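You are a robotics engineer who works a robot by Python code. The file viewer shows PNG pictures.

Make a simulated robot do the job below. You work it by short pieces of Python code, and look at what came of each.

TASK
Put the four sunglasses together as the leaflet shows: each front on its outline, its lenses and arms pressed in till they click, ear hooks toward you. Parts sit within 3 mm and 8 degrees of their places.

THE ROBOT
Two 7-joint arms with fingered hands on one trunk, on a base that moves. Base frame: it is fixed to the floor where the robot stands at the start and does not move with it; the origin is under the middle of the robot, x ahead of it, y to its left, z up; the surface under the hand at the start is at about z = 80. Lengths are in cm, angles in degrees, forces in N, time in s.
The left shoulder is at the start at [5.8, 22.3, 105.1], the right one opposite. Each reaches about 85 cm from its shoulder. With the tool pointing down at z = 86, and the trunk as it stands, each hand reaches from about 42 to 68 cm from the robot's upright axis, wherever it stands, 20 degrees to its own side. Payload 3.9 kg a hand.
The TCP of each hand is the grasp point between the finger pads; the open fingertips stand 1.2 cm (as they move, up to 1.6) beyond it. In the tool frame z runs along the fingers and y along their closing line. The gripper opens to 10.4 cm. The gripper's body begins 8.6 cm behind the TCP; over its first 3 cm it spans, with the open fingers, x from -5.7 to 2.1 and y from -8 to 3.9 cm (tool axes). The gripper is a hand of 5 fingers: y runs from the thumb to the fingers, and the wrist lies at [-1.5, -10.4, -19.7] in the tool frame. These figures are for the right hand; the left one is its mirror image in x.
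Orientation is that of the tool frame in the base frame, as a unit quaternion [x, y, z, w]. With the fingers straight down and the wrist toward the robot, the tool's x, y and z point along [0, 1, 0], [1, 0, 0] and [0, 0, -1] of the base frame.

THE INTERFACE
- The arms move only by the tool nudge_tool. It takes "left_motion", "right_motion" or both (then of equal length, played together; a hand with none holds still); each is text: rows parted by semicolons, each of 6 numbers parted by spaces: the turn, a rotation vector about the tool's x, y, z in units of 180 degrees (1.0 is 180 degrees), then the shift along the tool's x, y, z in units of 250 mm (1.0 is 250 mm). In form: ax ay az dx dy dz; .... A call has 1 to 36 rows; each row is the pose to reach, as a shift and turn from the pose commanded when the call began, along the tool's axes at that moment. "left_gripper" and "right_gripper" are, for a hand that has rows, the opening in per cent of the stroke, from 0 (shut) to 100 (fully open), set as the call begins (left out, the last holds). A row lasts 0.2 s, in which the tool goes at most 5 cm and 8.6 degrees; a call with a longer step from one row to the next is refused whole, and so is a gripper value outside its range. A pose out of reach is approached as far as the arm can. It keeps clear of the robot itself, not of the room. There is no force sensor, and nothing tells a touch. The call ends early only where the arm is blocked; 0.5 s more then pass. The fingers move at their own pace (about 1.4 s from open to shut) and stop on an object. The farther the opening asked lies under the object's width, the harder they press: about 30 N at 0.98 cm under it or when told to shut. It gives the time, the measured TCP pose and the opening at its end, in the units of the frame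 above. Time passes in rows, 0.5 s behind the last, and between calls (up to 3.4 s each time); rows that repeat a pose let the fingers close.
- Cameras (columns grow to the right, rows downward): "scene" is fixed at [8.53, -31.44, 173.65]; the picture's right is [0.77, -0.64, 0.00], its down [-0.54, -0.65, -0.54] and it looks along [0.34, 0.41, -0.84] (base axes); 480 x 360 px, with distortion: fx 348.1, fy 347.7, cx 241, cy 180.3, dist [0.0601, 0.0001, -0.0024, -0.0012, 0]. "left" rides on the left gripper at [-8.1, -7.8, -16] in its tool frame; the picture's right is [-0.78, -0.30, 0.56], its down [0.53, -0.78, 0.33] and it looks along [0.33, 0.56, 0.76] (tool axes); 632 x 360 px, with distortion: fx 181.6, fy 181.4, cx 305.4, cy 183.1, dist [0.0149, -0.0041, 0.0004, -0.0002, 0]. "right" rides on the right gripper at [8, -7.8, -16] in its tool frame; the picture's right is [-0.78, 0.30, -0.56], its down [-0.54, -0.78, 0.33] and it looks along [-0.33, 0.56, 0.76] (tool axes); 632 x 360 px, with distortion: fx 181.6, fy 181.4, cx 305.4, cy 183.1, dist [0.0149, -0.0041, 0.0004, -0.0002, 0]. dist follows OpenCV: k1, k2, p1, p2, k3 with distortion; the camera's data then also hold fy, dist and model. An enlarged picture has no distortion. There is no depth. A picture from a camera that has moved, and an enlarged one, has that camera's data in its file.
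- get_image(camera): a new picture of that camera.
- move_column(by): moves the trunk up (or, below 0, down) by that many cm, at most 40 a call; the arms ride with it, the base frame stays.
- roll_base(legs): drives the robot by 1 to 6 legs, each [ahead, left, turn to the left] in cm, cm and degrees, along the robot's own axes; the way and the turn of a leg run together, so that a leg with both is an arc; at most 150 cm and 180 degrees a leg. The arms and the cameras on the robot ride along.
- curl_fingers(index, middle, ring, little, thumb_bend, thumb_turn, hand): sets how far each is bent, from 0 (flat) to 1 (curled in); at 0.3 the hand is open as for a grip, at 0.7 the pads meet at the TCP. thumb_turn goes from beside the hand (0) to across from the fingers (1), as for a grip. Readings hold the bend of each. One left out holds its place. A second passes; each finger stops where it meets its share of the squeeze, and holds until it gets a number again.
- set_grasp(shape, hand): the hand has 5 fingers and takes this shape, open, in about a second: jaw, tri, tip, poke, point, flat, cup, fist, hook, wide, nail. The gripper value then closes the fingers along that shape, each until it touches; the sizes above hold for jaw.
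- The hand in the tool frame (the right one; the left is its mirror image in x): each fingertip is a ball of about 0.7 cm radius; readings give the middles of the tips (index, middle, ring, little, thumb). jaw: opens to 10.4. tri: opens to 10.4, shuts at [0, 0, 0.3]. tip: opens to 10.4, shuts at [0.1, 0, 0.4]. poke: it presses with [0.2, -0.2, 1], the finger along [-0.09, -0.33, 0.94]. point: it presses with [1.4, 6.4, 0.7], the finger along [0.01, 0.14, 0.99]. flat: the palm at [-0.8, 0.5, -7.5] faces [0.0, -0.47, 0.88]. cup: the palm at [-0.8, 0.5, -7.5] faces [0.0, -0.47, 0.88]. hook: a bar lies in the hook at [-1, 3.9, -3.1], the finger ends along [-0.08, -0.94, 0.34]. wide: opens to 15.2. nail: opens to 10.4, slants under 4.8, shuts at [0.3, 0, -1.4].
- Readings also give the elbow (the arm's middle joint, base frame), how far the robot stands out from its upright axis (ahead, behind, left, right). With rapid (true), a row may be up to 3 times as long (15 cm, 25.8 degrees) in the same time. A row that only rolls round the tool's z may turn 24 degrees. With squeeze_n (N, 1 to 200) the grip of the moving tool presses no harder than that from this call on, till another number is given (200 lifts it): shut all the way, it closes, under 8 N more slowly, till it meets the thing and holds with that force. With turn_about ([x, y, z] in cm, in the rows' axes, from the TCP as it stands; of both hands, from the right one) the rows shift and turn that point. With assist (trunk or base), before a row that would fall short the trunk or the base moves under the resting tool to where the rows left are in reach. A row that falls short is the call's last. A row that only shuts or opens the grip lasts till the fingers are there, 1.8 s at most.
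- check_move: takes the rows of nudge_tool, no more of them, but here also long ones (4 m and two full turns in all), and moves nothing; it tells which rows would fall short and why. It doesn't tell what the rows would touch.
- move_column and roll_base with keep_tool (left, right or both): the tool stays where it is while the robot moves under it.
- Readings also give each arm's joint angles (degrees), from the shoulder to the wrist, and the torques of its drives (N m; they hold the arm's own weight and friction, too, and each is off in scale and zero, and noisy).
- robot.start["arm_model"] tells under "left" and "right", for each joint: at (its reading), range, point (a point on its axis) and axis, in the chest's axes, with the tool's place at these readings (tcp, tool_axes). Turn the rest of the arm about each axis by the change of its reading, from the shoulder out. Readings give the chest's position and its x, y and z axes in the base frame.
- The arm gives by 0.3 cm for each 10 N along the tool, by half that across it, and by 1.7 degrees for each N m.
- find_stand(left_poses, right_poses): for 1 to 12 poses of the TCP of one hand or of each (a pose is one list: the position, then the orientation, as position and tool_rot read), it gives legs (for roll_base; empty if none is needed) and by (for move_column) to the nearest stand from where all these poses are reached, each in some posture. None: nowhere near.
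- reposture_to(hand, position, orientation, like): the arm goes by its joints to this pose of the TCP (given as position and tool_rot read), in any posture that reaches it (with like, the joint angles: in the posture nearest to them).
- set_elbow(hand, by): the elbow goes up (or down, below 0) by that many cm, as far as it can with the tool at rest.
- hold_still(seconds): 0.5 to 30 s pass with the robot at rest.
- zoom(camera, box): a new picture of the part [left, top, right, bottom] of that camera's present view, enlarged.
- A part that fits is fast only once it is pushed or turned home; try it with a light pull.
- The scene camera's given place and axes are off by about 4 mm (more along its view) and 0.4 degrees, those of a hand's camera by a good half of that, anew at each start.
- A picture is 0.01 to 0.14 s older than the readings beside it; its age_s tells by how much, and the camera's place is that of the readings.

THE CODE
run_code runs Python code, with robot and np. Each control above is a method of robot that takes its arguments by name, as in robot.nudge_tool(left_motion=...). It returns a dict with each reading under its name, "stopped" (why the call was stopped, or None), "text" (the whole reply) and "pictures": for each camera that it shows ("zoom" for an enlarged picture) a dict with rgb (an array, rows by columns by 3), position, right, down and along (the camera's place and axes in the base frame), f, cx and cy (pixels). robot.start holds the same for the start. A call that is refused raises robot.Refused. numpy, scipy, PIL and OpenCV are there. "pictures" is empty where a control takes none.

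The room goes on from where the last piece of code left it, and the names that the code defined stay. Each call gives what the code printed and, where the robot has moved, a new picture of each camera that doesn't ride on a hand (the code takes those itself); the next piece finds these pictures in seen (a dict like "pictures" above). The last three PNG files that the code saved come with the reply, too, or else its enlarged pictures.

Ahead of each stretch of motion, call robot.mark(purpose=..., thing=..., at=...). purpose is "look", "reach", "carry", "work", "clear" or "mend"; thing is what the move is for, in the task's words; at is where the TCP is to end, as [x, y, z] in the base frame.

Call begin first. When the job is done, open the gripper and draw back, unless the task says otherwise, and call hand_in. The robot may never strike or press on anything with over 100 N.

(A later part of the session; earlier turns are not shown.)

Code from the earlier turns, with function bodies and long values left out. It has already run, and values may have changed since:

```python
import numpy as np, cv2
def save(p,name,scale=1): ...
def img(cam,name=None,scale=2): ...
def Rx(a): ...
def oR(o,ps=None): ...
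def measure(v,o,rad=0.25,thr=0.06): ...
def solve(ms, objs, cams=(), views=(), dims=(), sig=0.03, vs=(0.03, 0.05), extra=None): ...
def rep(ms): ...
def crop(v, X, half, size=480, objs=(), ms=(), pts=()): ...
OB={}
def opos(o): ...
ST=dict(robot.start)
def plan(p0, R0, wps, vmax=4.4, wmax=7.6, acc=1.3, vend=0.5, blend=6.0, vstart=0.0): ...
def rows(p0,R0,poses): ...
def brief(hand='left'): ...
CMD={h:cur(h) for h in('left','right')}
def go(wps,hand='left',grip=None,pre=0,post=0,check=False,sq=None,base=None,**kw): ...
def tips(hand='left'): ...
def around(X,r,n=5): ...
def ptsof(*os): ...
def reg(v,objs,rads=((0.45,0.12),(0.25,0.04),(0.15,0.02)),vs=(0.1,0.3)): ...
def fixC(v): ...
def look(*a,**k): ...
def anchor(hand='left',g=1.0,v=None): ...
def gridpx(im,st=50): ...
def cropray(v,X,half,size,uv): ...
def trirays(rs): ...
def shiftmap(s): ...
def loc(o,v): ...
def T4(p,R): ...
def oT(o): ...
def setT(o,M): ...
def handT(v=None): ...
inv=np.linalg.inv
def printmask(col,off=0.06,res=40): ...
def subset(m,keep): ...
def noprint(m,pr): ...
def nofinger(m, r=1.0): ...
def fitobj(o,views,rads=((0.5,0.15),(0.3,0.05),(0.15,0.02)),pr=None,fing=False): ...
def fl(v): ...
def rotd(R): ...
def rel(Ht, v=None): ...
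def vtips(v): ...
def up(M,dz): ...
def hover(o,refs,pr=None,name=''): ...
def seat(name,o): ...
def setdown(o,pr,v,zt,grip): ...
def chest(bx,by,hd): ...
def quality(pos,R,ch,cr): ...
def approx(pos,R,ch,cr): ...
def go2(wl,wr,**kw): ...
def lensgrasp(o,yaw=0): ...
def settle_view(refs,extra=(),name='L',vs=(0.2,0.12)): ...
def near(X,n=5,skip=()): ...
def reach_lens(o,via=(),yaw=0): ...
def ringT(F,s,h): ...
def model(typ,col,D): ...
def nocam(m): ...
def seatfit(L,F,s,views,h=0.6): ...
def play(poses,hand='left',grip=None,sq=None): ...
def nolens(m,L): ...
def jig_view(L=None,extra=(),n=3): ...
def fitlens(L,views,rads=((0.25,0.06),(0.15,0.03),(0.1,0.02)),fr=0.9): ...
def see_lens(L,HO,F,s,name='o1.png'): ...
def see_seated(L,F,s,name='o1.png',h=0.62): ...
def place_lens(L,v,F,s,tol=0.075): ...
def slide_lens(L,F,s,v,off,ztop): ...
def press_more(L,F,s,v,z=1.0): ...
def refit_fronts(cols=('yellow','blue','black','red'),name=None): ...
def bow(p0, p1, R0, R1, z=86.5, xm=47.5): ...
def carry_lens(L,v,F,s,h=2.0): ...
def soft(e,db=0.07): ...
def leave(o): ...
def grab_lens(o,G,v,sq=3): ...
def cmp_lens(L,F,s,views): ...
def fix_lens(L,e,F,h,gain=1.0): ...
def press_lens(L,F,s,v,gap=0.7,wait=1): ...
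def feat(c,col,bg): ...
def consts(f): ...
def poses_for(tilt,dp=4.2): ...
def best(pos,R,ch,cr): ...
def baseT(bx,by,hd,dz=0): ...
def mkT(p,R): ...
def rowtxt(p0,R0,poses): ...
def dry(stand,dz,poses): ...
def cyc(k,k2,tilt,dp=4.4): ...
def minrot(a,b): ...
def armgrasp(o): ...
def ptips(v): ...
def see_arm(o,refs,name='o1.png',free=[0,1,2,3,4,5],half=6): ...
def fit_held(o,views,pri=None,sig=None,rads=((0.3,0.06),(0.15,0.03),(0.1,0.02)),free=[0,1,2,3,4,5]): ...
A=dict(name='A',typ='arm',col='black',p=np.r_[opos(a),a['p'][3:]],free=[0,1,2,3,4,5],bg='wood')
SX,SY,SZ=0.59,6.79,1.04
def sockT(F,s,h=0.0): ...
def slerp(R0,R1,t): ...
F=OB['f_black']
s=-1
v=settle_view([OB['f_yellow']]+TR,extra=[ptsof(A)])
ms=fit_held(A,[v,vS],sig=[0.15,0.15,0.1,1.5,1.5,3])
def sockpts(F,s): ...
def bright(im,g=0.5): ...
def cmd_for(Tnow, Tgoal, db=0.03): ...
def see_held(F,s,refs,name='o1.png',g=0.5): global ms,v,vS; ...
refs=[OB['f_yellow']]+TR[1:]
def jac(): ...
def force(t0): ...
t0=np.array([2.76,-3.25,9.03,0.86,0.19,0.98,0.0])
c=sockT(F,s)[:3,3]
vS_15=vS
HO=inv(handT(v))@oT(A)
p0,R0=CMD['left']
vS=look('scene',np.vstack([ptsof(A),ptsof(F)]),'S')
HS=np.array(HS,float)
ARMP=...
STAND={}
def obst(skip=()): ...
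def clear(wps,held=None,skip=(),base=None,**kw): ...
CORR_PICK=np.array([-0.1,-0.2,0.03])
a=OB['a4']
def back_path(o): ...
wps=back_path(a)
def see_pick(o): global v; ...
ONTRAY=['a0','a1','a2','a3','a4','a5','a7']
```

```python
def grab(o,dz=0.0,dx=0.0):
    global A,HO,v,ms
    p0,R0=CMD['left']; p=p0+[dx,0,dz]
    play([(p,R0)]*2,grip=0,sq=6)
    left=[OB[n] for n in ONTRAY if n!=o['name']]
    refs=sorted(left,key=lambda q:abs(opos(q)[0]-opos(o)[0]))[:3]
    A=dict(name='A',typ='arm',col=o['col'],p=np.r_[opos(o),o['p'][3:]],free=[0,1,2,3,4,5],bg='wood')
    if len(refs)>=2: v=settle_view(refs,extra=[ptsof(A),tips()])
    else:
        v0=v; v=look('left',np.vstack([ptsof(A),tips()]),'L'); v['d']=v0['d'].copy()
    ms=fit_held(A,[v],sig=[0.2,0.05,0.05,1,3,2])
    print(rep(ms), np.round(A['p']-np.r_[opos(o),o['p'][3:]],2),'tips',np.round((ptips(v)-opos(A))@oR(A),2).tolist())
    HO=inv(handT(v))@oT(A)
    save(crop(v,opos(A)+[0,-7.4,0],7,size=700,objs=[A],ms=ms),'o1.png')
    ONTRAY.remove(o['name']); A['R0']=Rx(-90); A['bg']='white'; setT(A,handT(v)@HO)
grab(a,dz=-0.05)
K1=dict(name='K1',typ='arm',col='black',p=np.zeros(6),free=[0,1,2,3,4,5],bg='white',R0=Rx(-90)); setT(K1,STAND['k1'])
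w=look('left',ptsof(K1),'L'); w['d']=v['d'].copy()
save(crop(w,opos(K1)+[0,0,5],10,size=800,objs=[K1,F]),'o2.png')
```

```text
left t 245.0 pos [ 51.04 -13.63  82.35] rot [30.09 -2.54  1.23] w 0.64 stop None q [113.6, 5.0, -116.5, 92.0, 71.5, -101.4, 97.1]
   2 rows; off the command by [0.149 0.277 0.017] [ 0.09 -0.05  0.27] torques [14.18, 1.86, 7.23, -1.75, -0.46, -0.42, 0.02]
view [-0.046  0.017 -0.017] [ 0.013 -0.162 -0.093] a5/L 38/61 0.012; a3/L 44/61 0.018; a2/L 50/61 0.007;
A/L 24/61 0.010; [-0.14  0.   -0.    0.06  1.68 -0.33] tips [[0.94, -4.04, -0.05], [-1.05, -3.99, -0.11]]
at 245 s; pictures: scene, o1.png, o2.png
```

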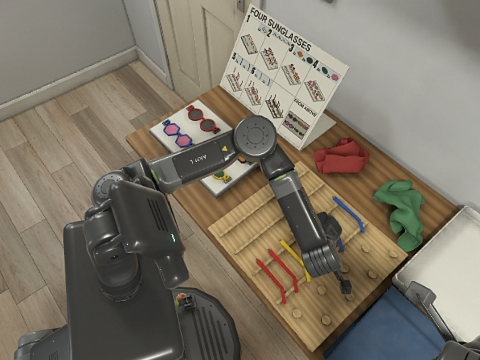

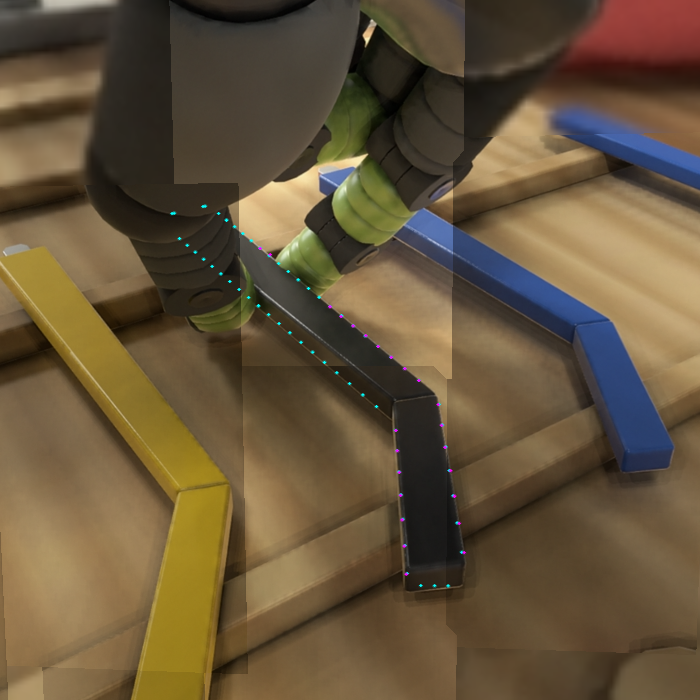

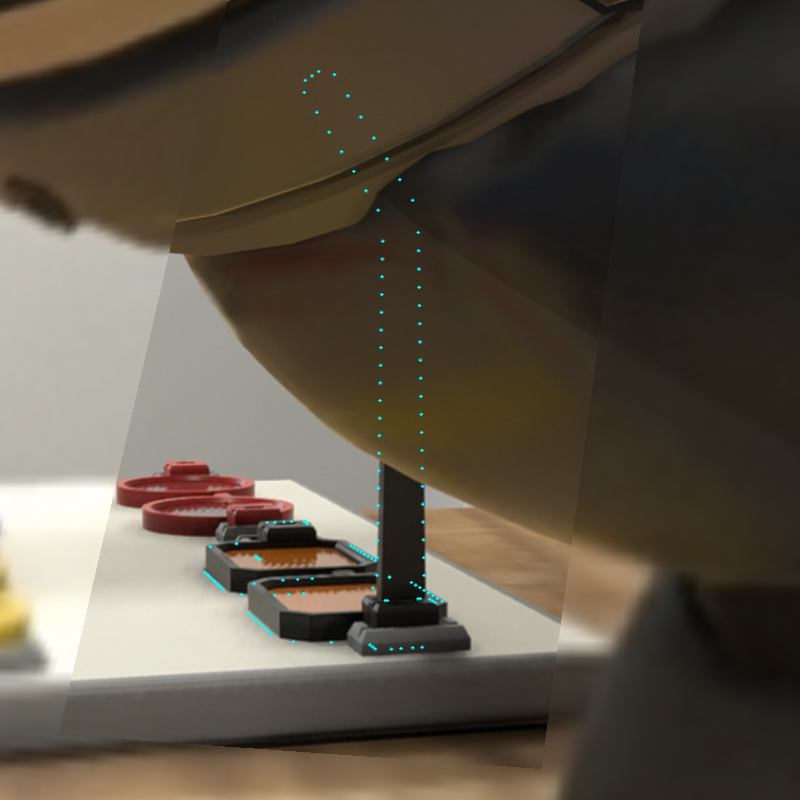

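```python
CORR_PICK=np.array([-0.12,-0.28,-0.02]); CORR_PLACE=np.array([-0.10,-0.12,0.0])
def carry_path(F,s,h=1.1):
    p0,R0=CMD['left']; Ht=sockT(F,s,h)@inv(HO); pg,Rg=Ht[:3,3]+CORR_PLACE,Ht[:3,:3]
    row=[T for T in STAND.values() if T[0,3]<pg[0]+4]
    w=[(p0+[0,0,3.5],None,2.2)]
    if row:
        ymin=min(T[1,3] for T in row); ymax=max(T[1,3] for T in row)
        w.append((np.array([(p0[0]+2*pg[0])/3,ymin-7,102.]),slerp(R0,Rg,0.55)))
        if pg[1]-ymax>8:
            w+=[(np.array([pg[0],ymax+5,103.5]),slerp(R0,Rg,0.85)),(pg+[0,0,6],Rg)]
        else:
            w+=[(np.array([pg[0],ymax-3,104.]),slerp(R0,Rg,0.9)),(np.array([pg[0],pg[1]+1.5,103.5]),Rg),(pg+[0,0.6,6],Rg)]
    else:
        w+=[(np.array([(p0[0]+pg[0])/2,1,92.]),slerp(R0,Rg,0.5)),(pg+[0,-1,3.5],Rg)]
    w.append((pg,Rg,1.8))
    return w
s=1
wps=carry_path(F,s); clear(wps,held=HO); go(wps,check=True)
```

```text
clear [25.7 25.5 23.8 20.7 17.1 13.2  9.7  7.2  4.2  2.   1.5  2.2  4.2  6.7  8.6 10.4 11.6 12.1 12.2 12.2]
low [81.5 82.8 84.8 86.6 88.2 90.1 92.  93.9 95.7 97.  97.7 97.8 96.5 93.7 91.1 89.1 87.3 85.6 83.8 82.8]
20 rows: every row is in reach
left fingertips at the last pose, as now bent (base frame): [[54.1, 30.9, 88.0], [52.3, 36.2, 90.1], [51.8, 37.7, 89.1], [51.5, 38.6, 88.4], [52.0, 30.8, 88.0]]
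at 245 s; pictures: scene
```

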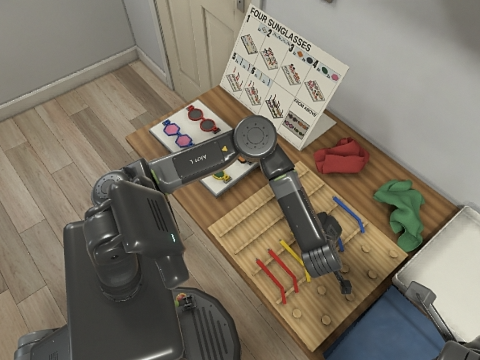

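```python
def carry_path(F,s,h=1.1):
    p0,R0=CMD['left']; Ht=sockT(F,s,h)@inv(HO); pg,Rg=Ht[:3,3]+CORR_PLACE,Ht[:3,:3]
    row=[T for T in STAND.values() if T[0,3]<pg[0]+4]
    w=[(p0+[0,0,3.5],None,2.2)]
    if row:
        ymin=min(T[1,3] for T in row); ymax=max(T[1,3] for T in row)
        w.append((np.array([(p0[0]+2*pg[0])/3,ymin-7,103.]),slerp(R0,Rg,0.55)))
        if pg[1]-ymax>8:
            w+=[(np.array([pg[0],ymax+5,104.5]),slerp(R0,Rg,0.85)),(pg+[0,0,6],Rg)]
        else:
            w+=[(np.array([pg[0],ymax-3,104.5]),slerp(R0,Rg,0.9)),(np.array([pg[0],pg[1]+1.5,104]),Rg),(pg+[0,0.6,6],Rg)]
    else:
        w+=[(np.array([(p0[0]+pg[0])/2,1,92.]),slerp(R0,Rg,0.5)),(pg+[0,-1,3.5],Rg)]
    w.append((pg,Rg,1.8))
    return w
wps=carry_path(F,s); clear(wps,held=HO)
robot.mark(purpose='carry',thing='black arm (second)',at=fl((sockT(F,s,0.12)@inv(HO))[:3,3]))
go(wps); print(ST['left_elbow'])
img('left','l.png',2)
t0=np.array(ST['left_joint torques'])
refs=[OB['f_yellow']]+[OB[n] for n in ONTRAY if n!='a0']
E=see_held(F,s,refs)
save(bright(crop(vS,opos(F)+[0,0,5],12,size=900,objs=[A,F,K1]),0.7),'o2.png')
```

```text
clear [25.7 25.5 23.7 20.6 17.1 13.2 10.   7.2  4.5  2.8  2.5  3.   4.7  7.   8.7 10.4 11.6 12.1 12.2 12.2]
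low [81.5 82.8 84.8 86.7 88.5 90.5 92.5 94.6 96.5 97.9 98.7 98.7 97.2 94.2 91.4 89.2 87.4 85.6 83.9 82.8]
left t 250.2 pos [53.12 31.21 88.23] rot [-59.96  -2.55   6.79] w 0.87 stop None q [148.4, 129.8, -119.7, 102.4, 111.0, -59.0, 20.2]
   20 rows; off the command by [-0.147  0.229  0.207] [-0.05  0.23  0.25]
[11.34, 44.86, 89.68]
view [ 0.214  0.105 -0.092] [ 0.026 -0.098  0.225] f_yellow/L 50/60 0.018; a1/L 60/61 0.029; a2/L 40/61 0.022; a3/L 58/61 0.015; a5/L 57/61 0.014; a7/L 16/61 0.009;
A/L 39/61 0.006; A/S 12/61 0.013; fit-hand [-0.02  0.06 -0.   -0.62 -0.41  0.05]
in front [-0.08  0.24  1.23] [-0.63  -0.007  0.215]
at 250 s; pictures: scene, l.png, o1.png, o2.png
```

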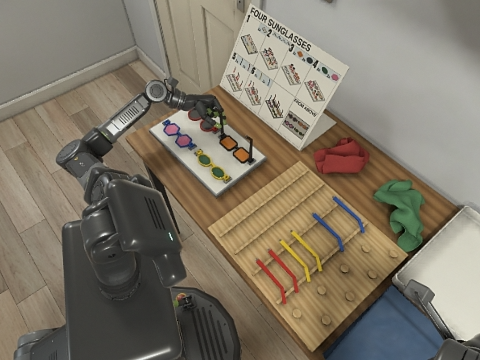

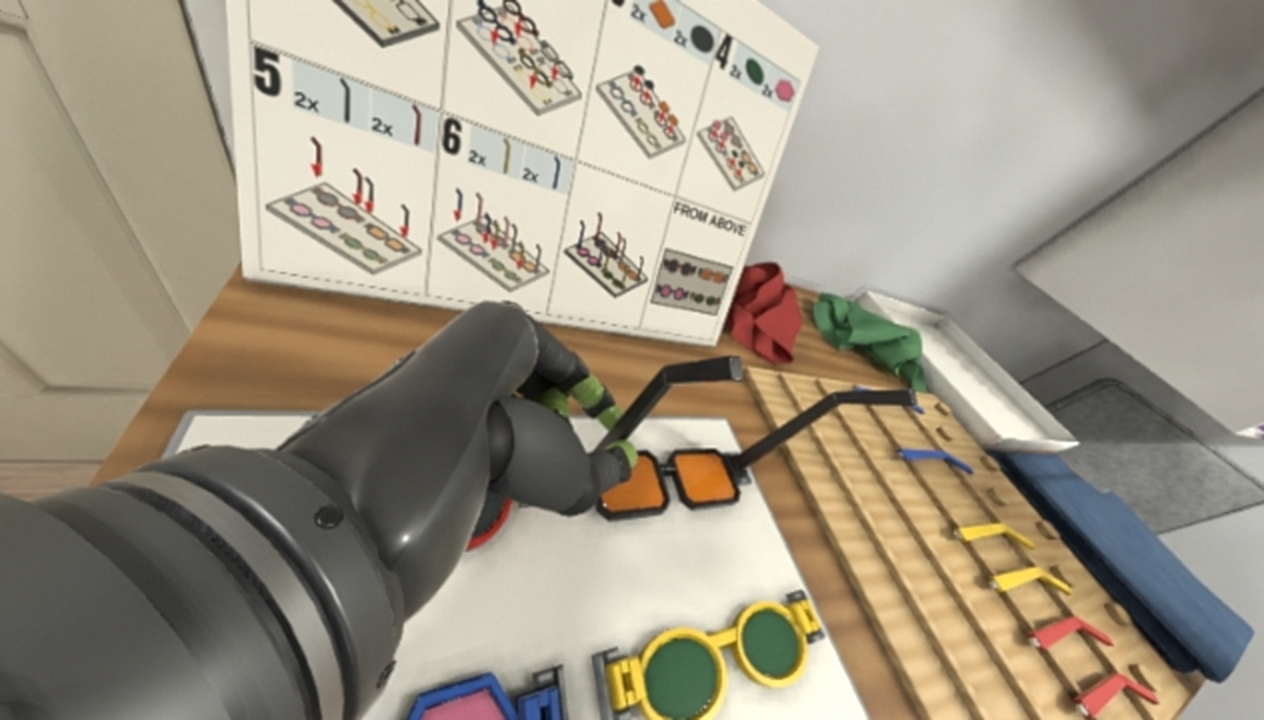

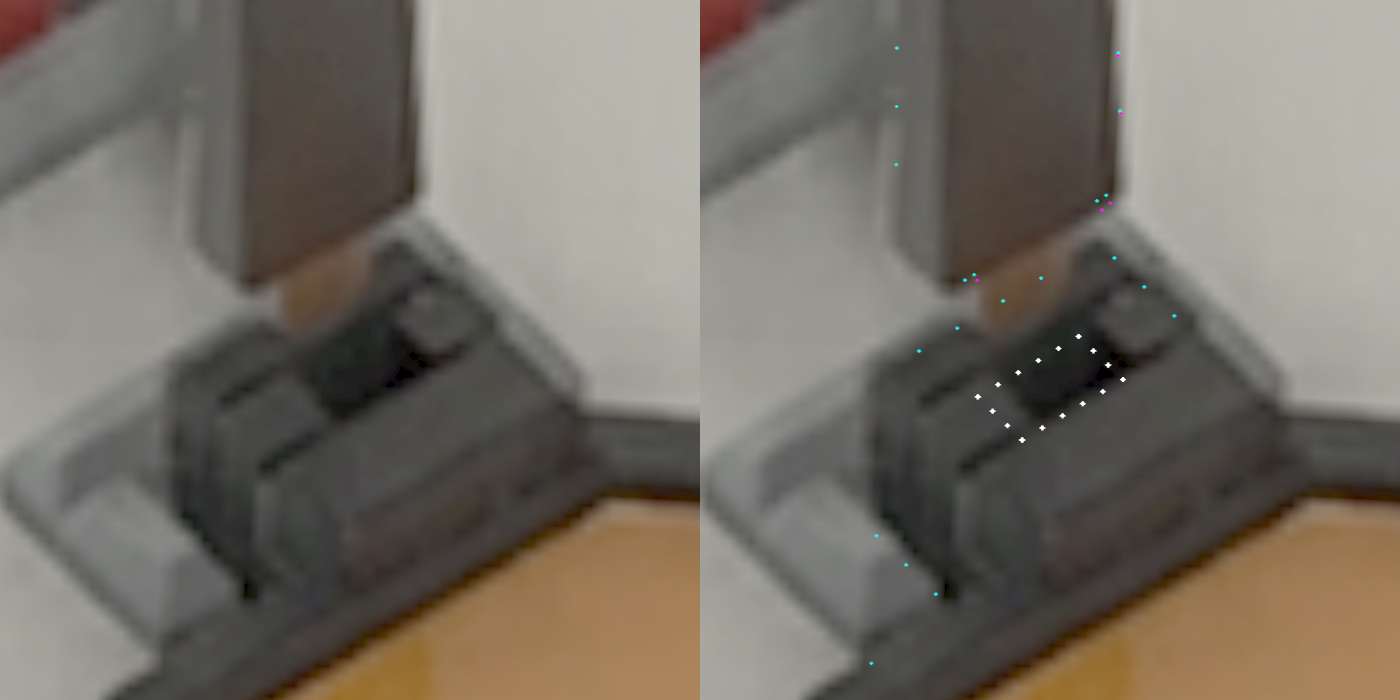

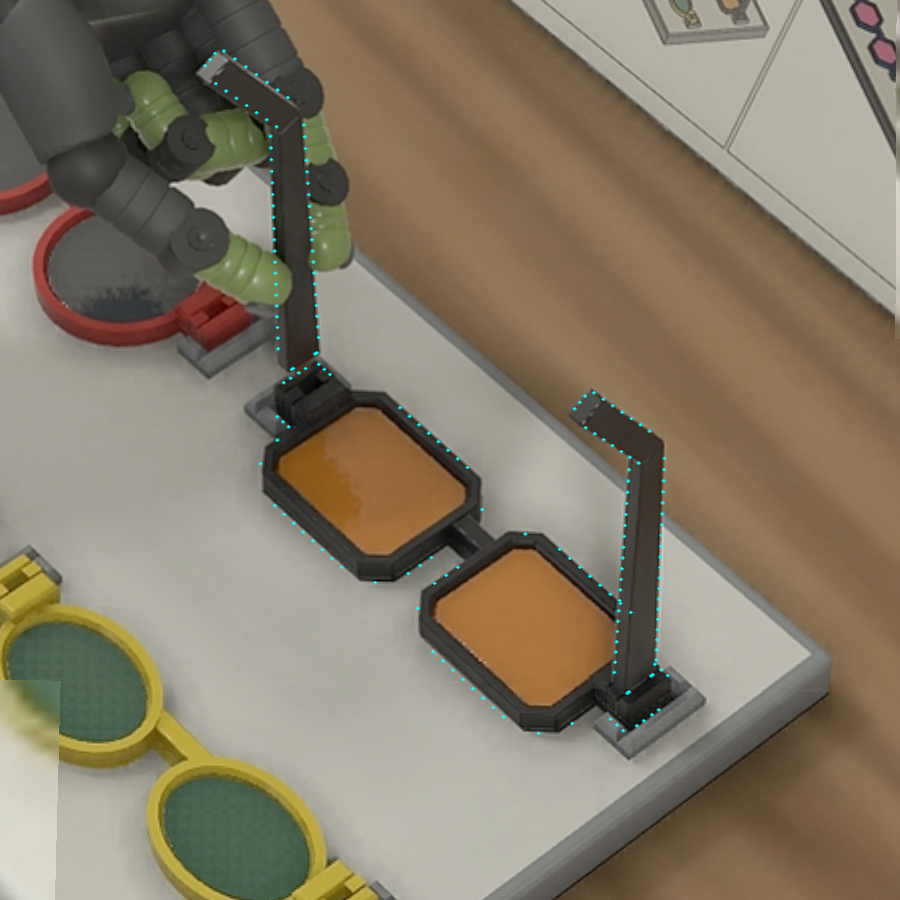

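```python
def fitF(F,views,extra=()):
    p0=F['p'].copy(); F['free']=[0,1,5]
    for rad,sg in ((0.25,0.05),(0.15,0.03),(0.1,0.02)):
        mm=[nofinger(measure(w,F,rad),1.0) for w in views]
        solve(mm,[F],sig=sg)
    print('front',rep(mm),np.round(F['p']-p0,3)[[0,1,5]],np.round(opos(F),2),round(F['p'][5],2))
    return mm
vL=look('left',np.vstack([ptsof(F),ptsof(K1)]),'L'); vL['d']=v['d'].copy()
mm=fitF(F,[vS])
mm=fitF(F,[vS,vL])
mk1=fit_held(K1,[vS,vL],sig=[0.2,0.2,0.2,2,2,3])
E1=inv(oT(F))@oT(K1); print(rep(mk1),'K1 in front',np.round(E1[:3,3]-[SX,-SY,SZ],2), rotd(E1[:3,:3]@Rx(90)))
E=inv(oT(F))@oT(A); print('A in front',np.round(E[:3,3]-[SX,s*SY,SZ],2), rotd(E[:3,:3]@Rx(90)))
c=sockT(F,s)[:3,3]
save(np.hstack([bright(crop(vS,c+[0,0,0.3],1.8,size=700,objs=[A,F],pts=sockpts(F,s))),bright(crop(vL,opos(F)+[0,-3,4],9,size=700,objs=[K1,F],ms=[mm[1],mk1[1]]),0.7)]),'o1.png')
```

```text
front f_black/S 61/66 0.018; [0.063 0.009 0.128] [53.01 24.04 81.8 ] 2.57
front f_black/S 62/66 0.020; f_black/L 42/66 0.033; [ 0.006  0.013 -0.077] [53.02 24.05 81.8 ] 2.49
K1/S 51/61 0.008; K1/L 57/61 0.012; K1 in front [0.01 0.09 0.07] [ 0.037 -0.119  1.396]
A in front [-0.15  0.22  1.23] [-0.63  -0.007  0.164]
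at 250 s; pictures: o1.png
```

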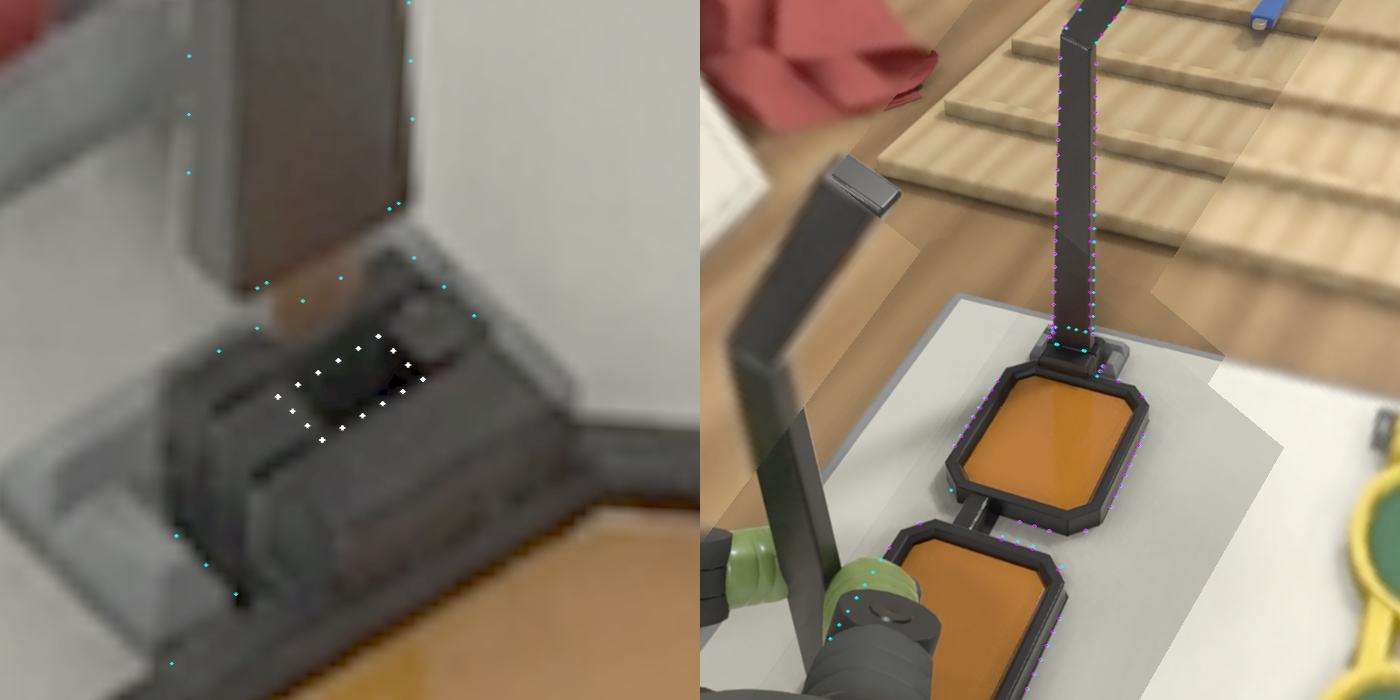

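```python
def insert(F,s,off=(0,0),hgoal=0.17,db=(0.0,0.05)):
    global HO,t0
    HO=inv(handT(v))@oT(A)
    Tg=sockT(F,s,0); Tg[:3,3]+=oR(F)@np.r_[off,0]
    e=Tg[:3,3]-opos(A); h=-e[2]
    Tg[:2,3]=opos(A)[:2]+np.array([soft(e[0],db[0]),soft(e[1],db[1])]); Tg[2,3]+=h
    x=cmd_for(oT(A),Tg); print('shift',np.round(e,2),np.round(x[0]-CMD['left'][0],2))
    dz=hgoal-h; d1=min(0,0.95-h)
    robot.mark(purpose='work',thing=A['col']+' arm: peg into socket',at=fl(x[0]+[0,0,dz]))
    play([(x[0]+[0,0,d1],x[1]),(x[0]+[0,0,d1-0.2],x[1]),(x[0]+[0,0,(d1-0.2+dz)/2],x[1]),(x[0]+[0,0,dz],x[1])])
    print('force',force(t0))
insert(F,s,off=(0.04,0))
E=see_held(F,s,refs)
```

```text
shift [ 0.19 -0.21 -1.23] [ 0.2 -0.2 -0. ]
left t 251.3 pos [53.36 30.94 87.14] rot [-59.56  -2.72   6.36] w 0.88 stop None q [148.9, 129.9, -121.7, 102.0, 110.9, -57.9, 18.7]
   4 rows; off the command by [-0.103  0.163  0.178] [-0.26 -0.12  0.13] torques [1.51, -13.47, 8.23, 2.47, 0.64, 0.73, -0.06]
force [-1.2  1.  -0.3]
view [ 0.24   0.047 -0.036] [ 0.137 -0.136  0.132] f_yellow/L 47/60 0.016; a1/L 59/61 0.036; a2/L 41/61 0.029; a3/L 58/61 0.024; a5/L 45/61 0.011; a7/L 13/61 0.011;
A/L 38/61 0.004; A/S 13/61 0.006; fit-hand [-0.    0.1   0.05  1.47  0.04 -0.59]
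in front [ 0.09 -0.    0.23] [ 1.105 -0.238 -0.89 ]
at 251 s; pictures: scene, o1.png
```

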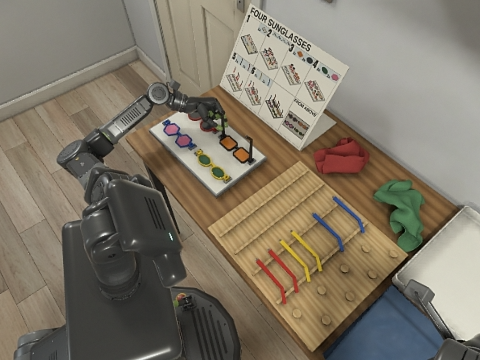

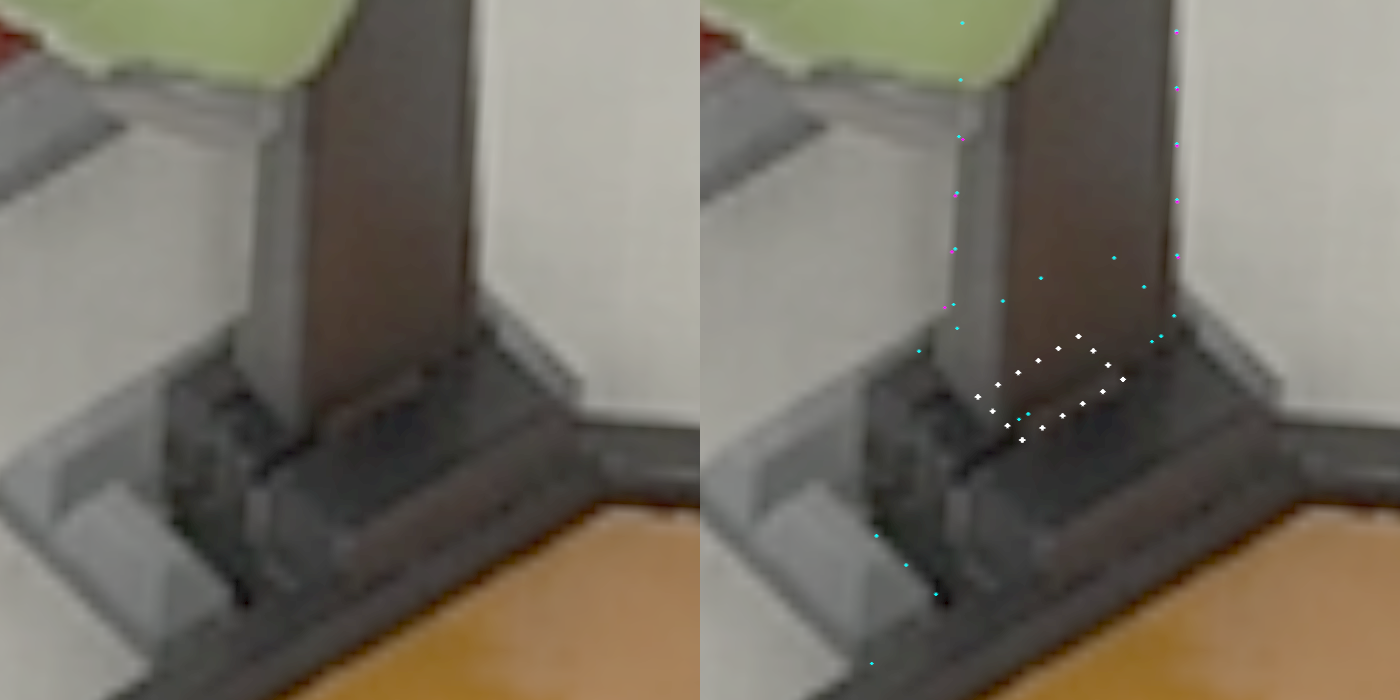

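```python
def press(F,s,lat=(0,0),depth=1.05):
    global HO,vS_in,vS_pr,E
    vS_in=vS; HO=inv(handT(v))@oT(A)
    p0,R0=CMD['left']; p1=p0+np.r_[lat,0]
    robot.mark(purpose='work',thing=A['col']+' arm: press till it clicks',at=fl(p1+[0,0,-0.3]))
    play([(p1,R0)]+[(p1+[0,0,-depth*t],R0) for t in (0.25,0.5,0.75,1.0)],grip=0,sq=18)
    print('force',force(t0))
    E=see_held(F,s,refs); vS_pr=vS
def cmpviews(F,s,views,name='o2.png',g=0.5,size=450):
    c=sockT(F,s)[:3,3]
    save(np.vstack([np.hstack([bright(crop(w,c+dd,2.0,size=size),g) for w in views]) for dd in ([-1,0,11.5],[0,0,0.3])]),name)
press(F,s,lat=(-0.02,0.06)); cmpviews(F,s,[vS_in,vS_pr])
```

```text
left t 252.6 pos [53.31 31.09 86.73] rot [-59.56  -2.88   6.36] w 0.71 stop None q [149.1, 130.0, -122.5, 101.1, 111.3, -57.5, 17.4]
   5 rows; off the command by [-0.133  0.253  0.818] [-0.25 -0.27  0.21] torques [-1.3, -11.43, 1.91, 0.86, -1.05, -0.49, -0.34]
force [  2.5  -3.4 -14.1]
view [ 0.297  0.051 -0.049] [ 0.086 -0.064 -0.019] f_yellow/L 48/60 0.013; a1/L 59/61 0.032; a2/L 39/61 0.026; a3/L 61/61 0.025; a5/L 46/61 0.011; a7/L 24/61 0.015;
A/L 22/61 0.008; A/S 11/61 0.012; fit-hand [-0.04 -0.13  0.01 -1.15  0.55 -0.05]
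in front [ 0.1   0.06 -0.19] [-0.007  0.098 -0.804]
at 253 s; pictures: scene, o1.png, o2.png
```

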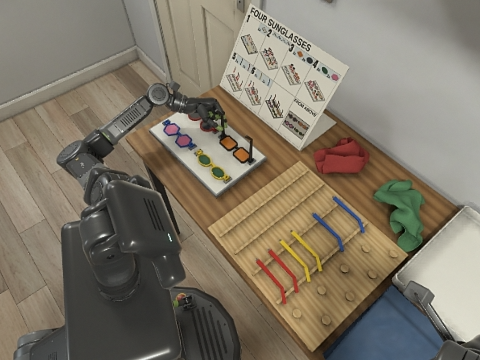

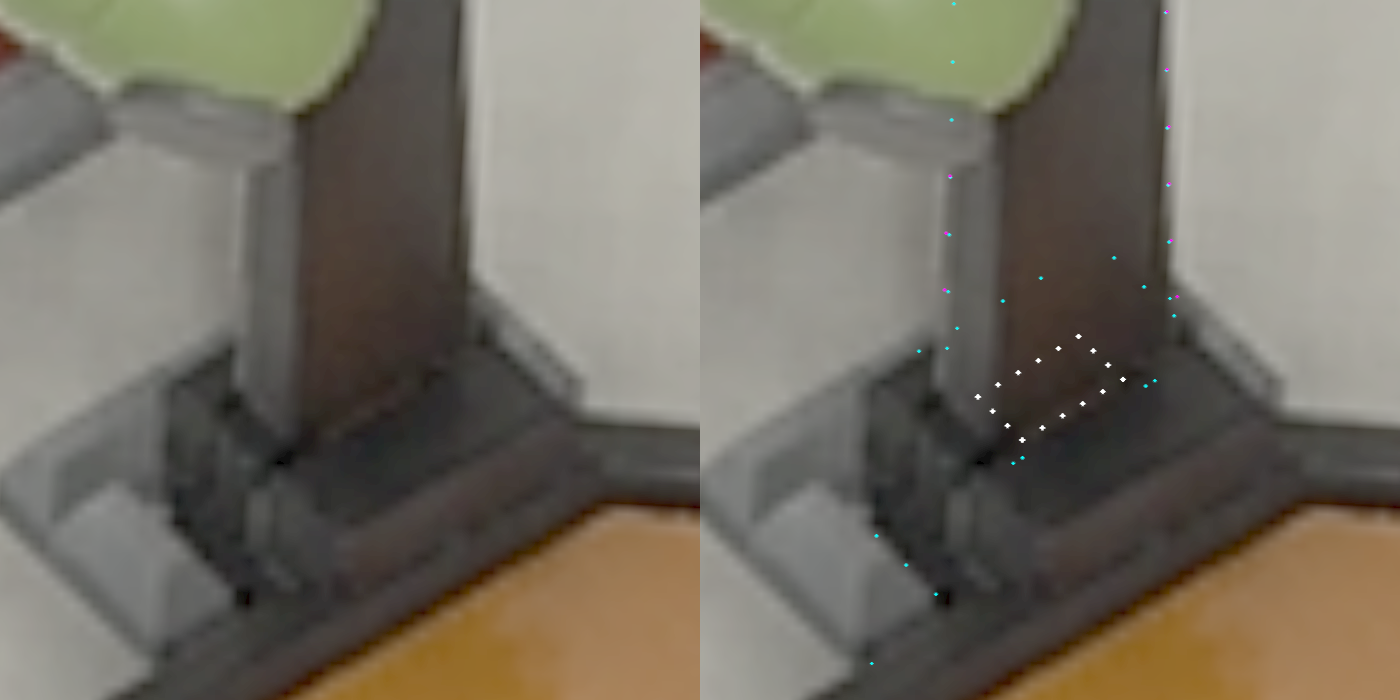

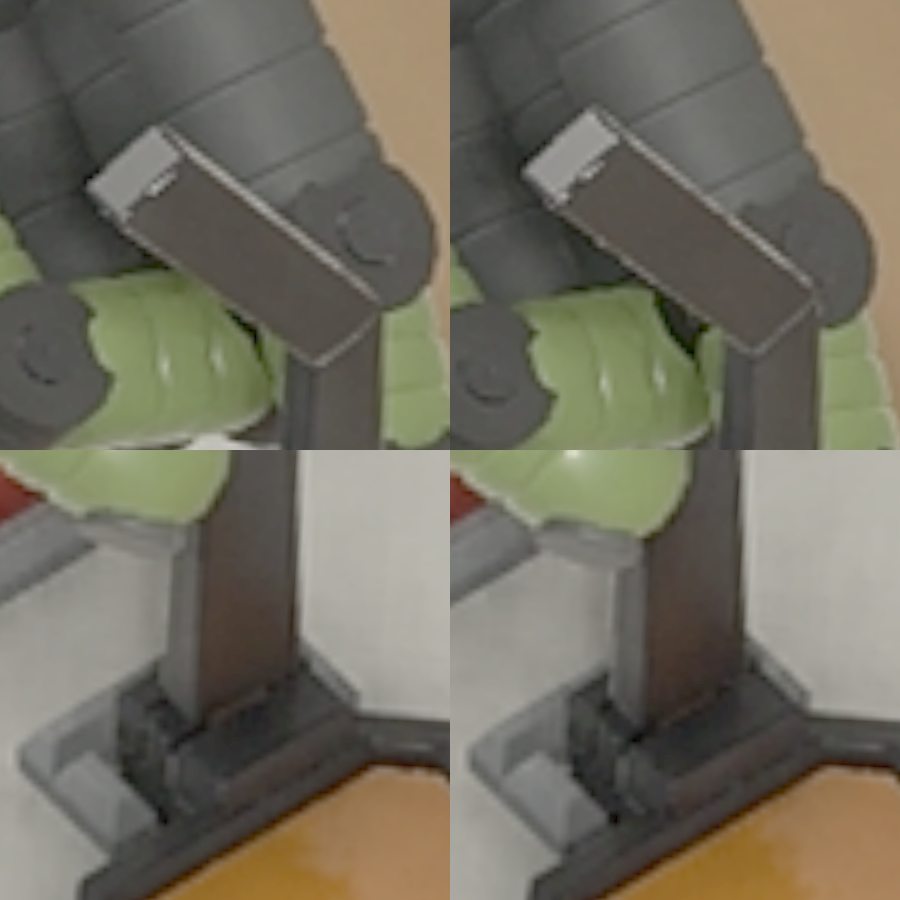

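```python
def pull(F,s,up_=1.05):
    global vS,vS_pu
    p0,R0=CMD['left']
    robot.mark(purpose='work',thing=A['col']+' arm: light pull to check the click',at=fl(p0+[0,0,up_]))
    play([(p0+[0,0,up_*t],R0) for t in (0.45,0.8,1.0)])
    print('force',force(t0))
    vS=vS_pu=look('scene',np.vstack([ptsof(A),ptsof(F)]),'S')
    c=sockT(F,s)[:3,3]
    save(np.hstack([bright(crop(w,c+[0,0,0.3],1.8,size=480),0.5 if F['col']=='black' else 0.8) for w in (vS_in,vS_pr,vS_pu)]),'o1.png')
pull(F,s)
```

```text
left t 253.5 pos [53.38 30.9  86.92] rot [-59.27  -2.46   6.53] w 0.64 stop None q [148.3, 129.6, -121.7, 101.9, 111.0, -57.6, 18.7]
   3 rows; off the command by [-0.063  0.063 -0.042] [0.02 0.18 0.15] torques [1.36, -14.63, 8.18, 2.89, 0.69, 0.85, 0.0]
force [ 0.5 -0.7 -0.6]
at 254 s; pictures: scene, o1.png
```

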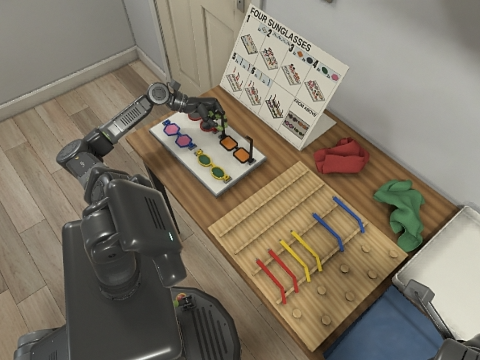

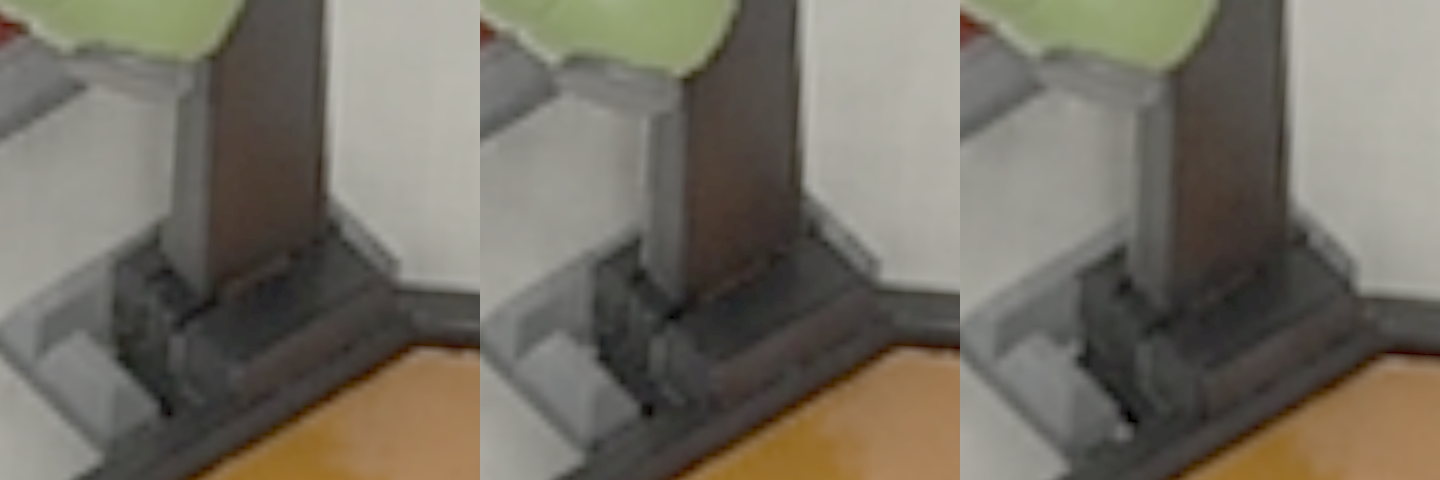

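```python
p0,R0=CMD['left']
play([(p0+[0,0.04,0.38],R0)])
vS=vS_pu=look('scene',np.vstack([ptsof(A),ptsof(F)]),'S')
c=sockT(F,s)[:3,3]
save(np.hstack([bright(crop(w,c+[0,0,0.3],1.8,size=480),0.5) for w in (vS_in,vS_pr,vS_pu)]),'o1.png')
```

```text
left t 254.2 pos [53.32 30.96 87.4 ] rot [-59.16  -2.37   6.44] w 0.63 stop None q [148.0, 129.4, -121.0, 102.0, 111.2, -57.9, 19.0]
   1 rows; off the command by [-0.123  0.083  0.058] [0.13 0.22 0.04] torques [1.24, -13.94, 8.42, 2.65, 0.69, 0.94, 0.02]
at 254 s; pictures: scene, o1.png
```

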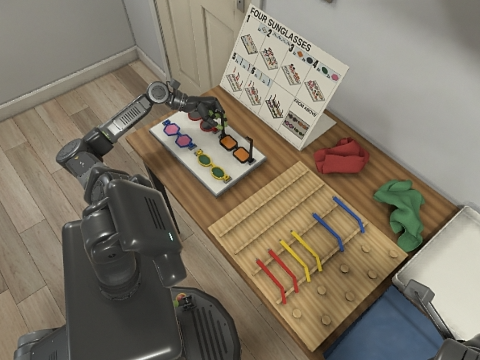

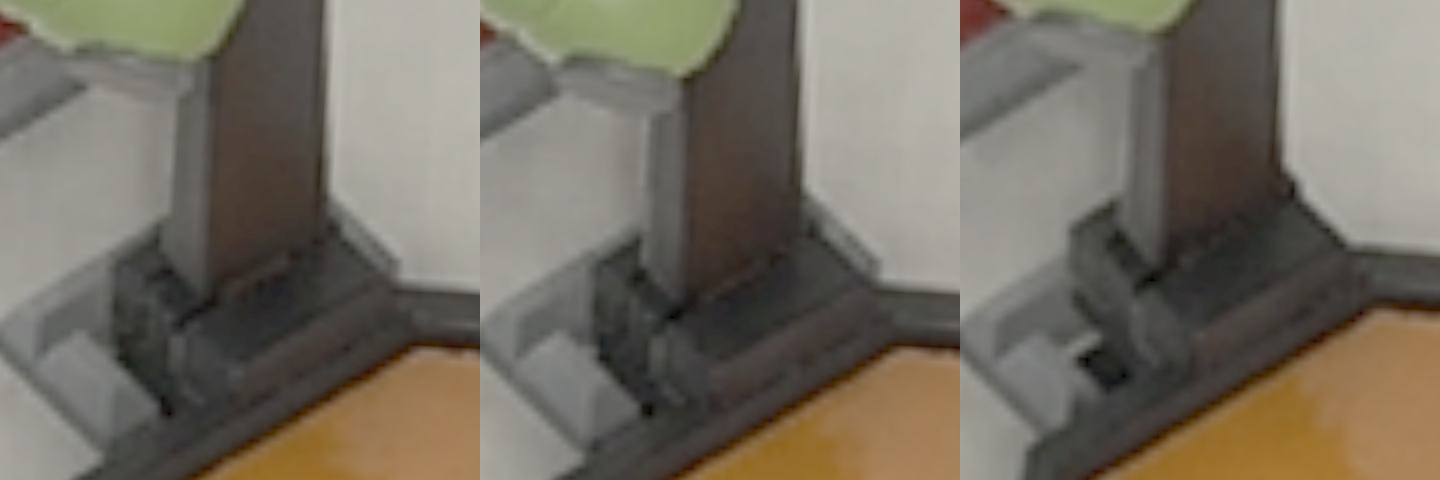

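```python
def setback(F,s,dz=0.55,lat=(0,0)):
    global vS
    p0,R0=CMD['left']
    play([(p0+np.r_[lat,-dz*0.6],R0),(p0+np.r_[lat,-dz],R0)])
    print('force',force(t0))
    vS=look('scene',np.vstack([ptsof(A),ptsof(F)]),'S'); c=sockT(F,s)[:3,3]
    save(np.hstack([bright(crop(w,c+[0,0,0.3],1.8,size=480),0.5 if F['col']=='black' else 0.8) for w in (vS_pr,vS_pu,vS)]),'o1.png')
setback(F,s)
STAND['k1']=oT(K1); STAND['k2']=sockT(F,s,0.1)
a=OB['a0']; wps=back_path(a); clear(wps); go(wps,check=True)
```

```text
left t 255.0 pos [53.41 31.13 86.98] rot [-59.27  -2.46   6.53] w 0.63 stop None q [148.2, 129.6, -121.7, 101.8, 111.2, -57.5, 18.5]
   2 rows; off the command by [-0.033  0.253  0.188] [0.02 0.18 0.15] torques [1.64, -14.43, 8.0, 2.15, 0.61, 0.75, -0.07]
force [-0.   0.5 -0.8]
clear [ 0.7  0.9  1.7  2.1  2.2  2.9  3.6  5.8  4.3  3.7  4.3  6.9  8.7 11.3 14.6 18.5 22.5 26.2 29.  30.6 31.4 31.8 32.2]
low [ 84.   84.7  86.6  90.3  95.   98.6  99.9 100.2 100.1  99.8  98.9  97.5  95.8  94.1  92.4  90.7  89.1  87.8  86.6  85.2  83.7  82.2  81.2]
23 rows: every row is in reach
left fingertips at the last pose, as now bent (base frame): [[33.9, -13.7, 82.1], [32.7, -16.1, 87.9], [32.5, -14.9, 89.4], [32.3, -14.2, 90.4], [32.0, -13.7, 82.2]]
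at 255 s; pictures: scene, o1.png
```

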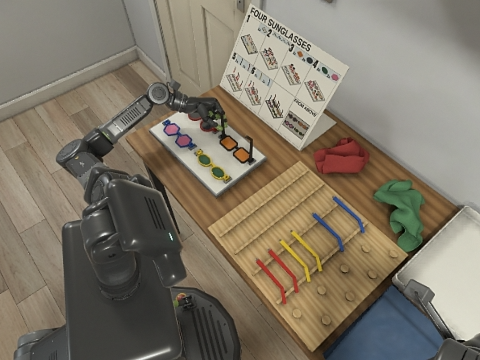

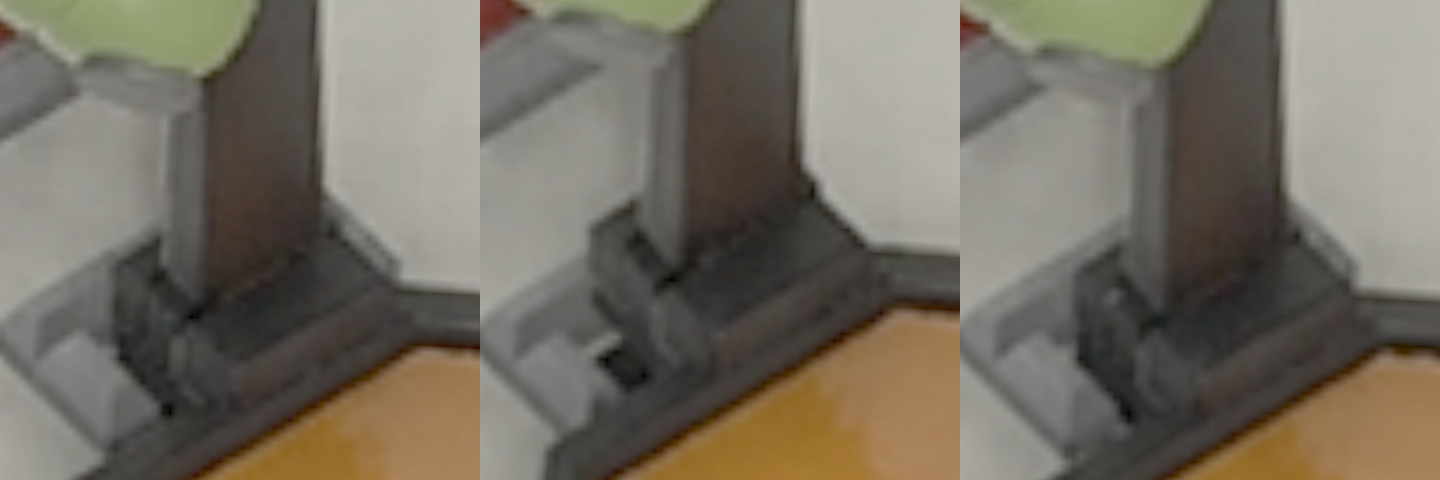

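```python
robot.mark(purpose='reach',thing='red arm (first)',at=fl(wps[-1][0]))
go(wps,grip=2.8,pre=2)
see_pick(a)
```

```text
left t 262.1 pos [ 33.17 -13.83  82.43] rot [29.92 -2.38  0.82] w 2.56 stop None q [112.2, -7.1, -108.0, 110.0, 85.6, -114.8, 126.0]
   25 rows; off the command by [-0.022  0.127  0.097] [-0.08  0.21 -0.14]
view [-0.04   0.05  -0.011] [-0.101 -0.05  -0.029] a0/L 50/61 0.006; a1/L 45/61 0.007; a2/L 42/61 0.008; a3/L 59/61 0.015;
hand-goal [-0.16 -0.13  0.05] [-0.254  0.263 -0.12 ] tips [[1.93, -4.07, 0.05], [-2.36, -4.19, 0.02]] elbow [40.73, -1.1, 111.29]
at 262 s; pictures: scene, o1.png
```

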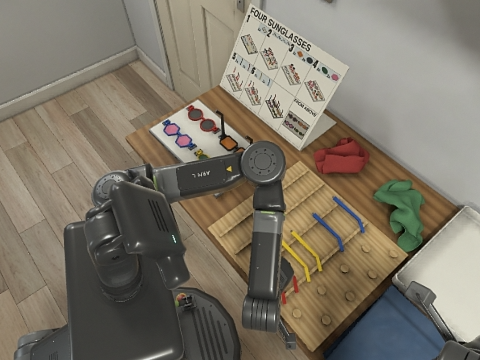

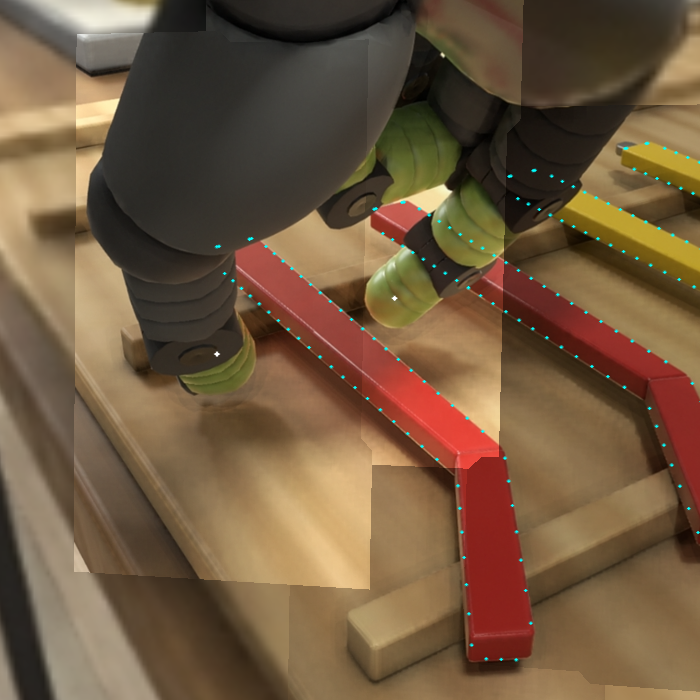

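```python
grab(a,dz=0.0,dx=0.15)
F=OB['f_red']; s=-1
vS=look('scene',np.vstack([ptsof(F),ptsof(OB['f_blue'])]),'S')
mm=fitF(F,[vS]); mm=fitF(OB['f_blue'],[vS])
save(np.hstack([bright(crop(vS,sockT(F,s_)[:3,3],1.8,size=600,objs=[F],pts=sockpts(F,s_)),0.8) for s_ in (-1,1)]),'o2.png')
wps=carry_path(F,s); clear(wps,held=HO); go(wps,check=True)
```

```text
left t 263.0 pos [ 33.36 -13.81  82.53] rot [29.92 -2.38  0.82] w 0.0 stop None q [112.3, -6.9, -108.1, 110.0, 85.4, -114.7, 125.7]
   2 rows; off the command by [0.018 0.147 0.197] [-0.08  0.21 -0.14] torques [11.59, 2.13, 7.06, -1.14, 0.03, -0.52, -0.01]
view [-0.046  0.046 -0.082] [-0.061 -0.103  0.05 ] a1/L 42/61 0.004; a2/L 44/61 0.008; a3/L 60/61 0.013;
A/L 35/61 0.005; [-0.13  0.01 -0.   -0.27  1.98  0.14] tips [[1.08, -4.11, -0.18], [-1.1, -4.07, -0.02]]
front f_red/S 66/67 0.012; [-0.011  0.    -0.011] [52.09 41.61 81.8 ] 2.67
front f_blue/S 62/64 0.027; [ 0.034 -0.002 -0.06 ] [41.7  41.18 81.8 ] 2.58
clear [32.1 31.6 29.4 25.6 21.4 17.4 13.8 10.7  8.8  6.5  4.2  3.7  4.4  4.4  2.9  2.8  3.7  3.5  3.3  3.3  3.2  3.   2.9]
low [81.5 82.8 84.7 86.4 87.9 89.7 91.4 93.2 95.1 96.8 98.  98.5 98.7 98.8 98.9 98.3 94.8 91.4 89.  87.3 85.5 83.8 82.8]
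23 rows: every row is in reach
left fingertips at the last pose, as now bent (base frame): [[54.0, 34.8, 88.1], [52.0, 39.7, 90.0], [51.5, 41.2, 88.9], [51.2, 42.3, 88.2], [51.8, 34.8, 88.1]]
at 263 s; pictures: scene, o1.png, o2.png
```

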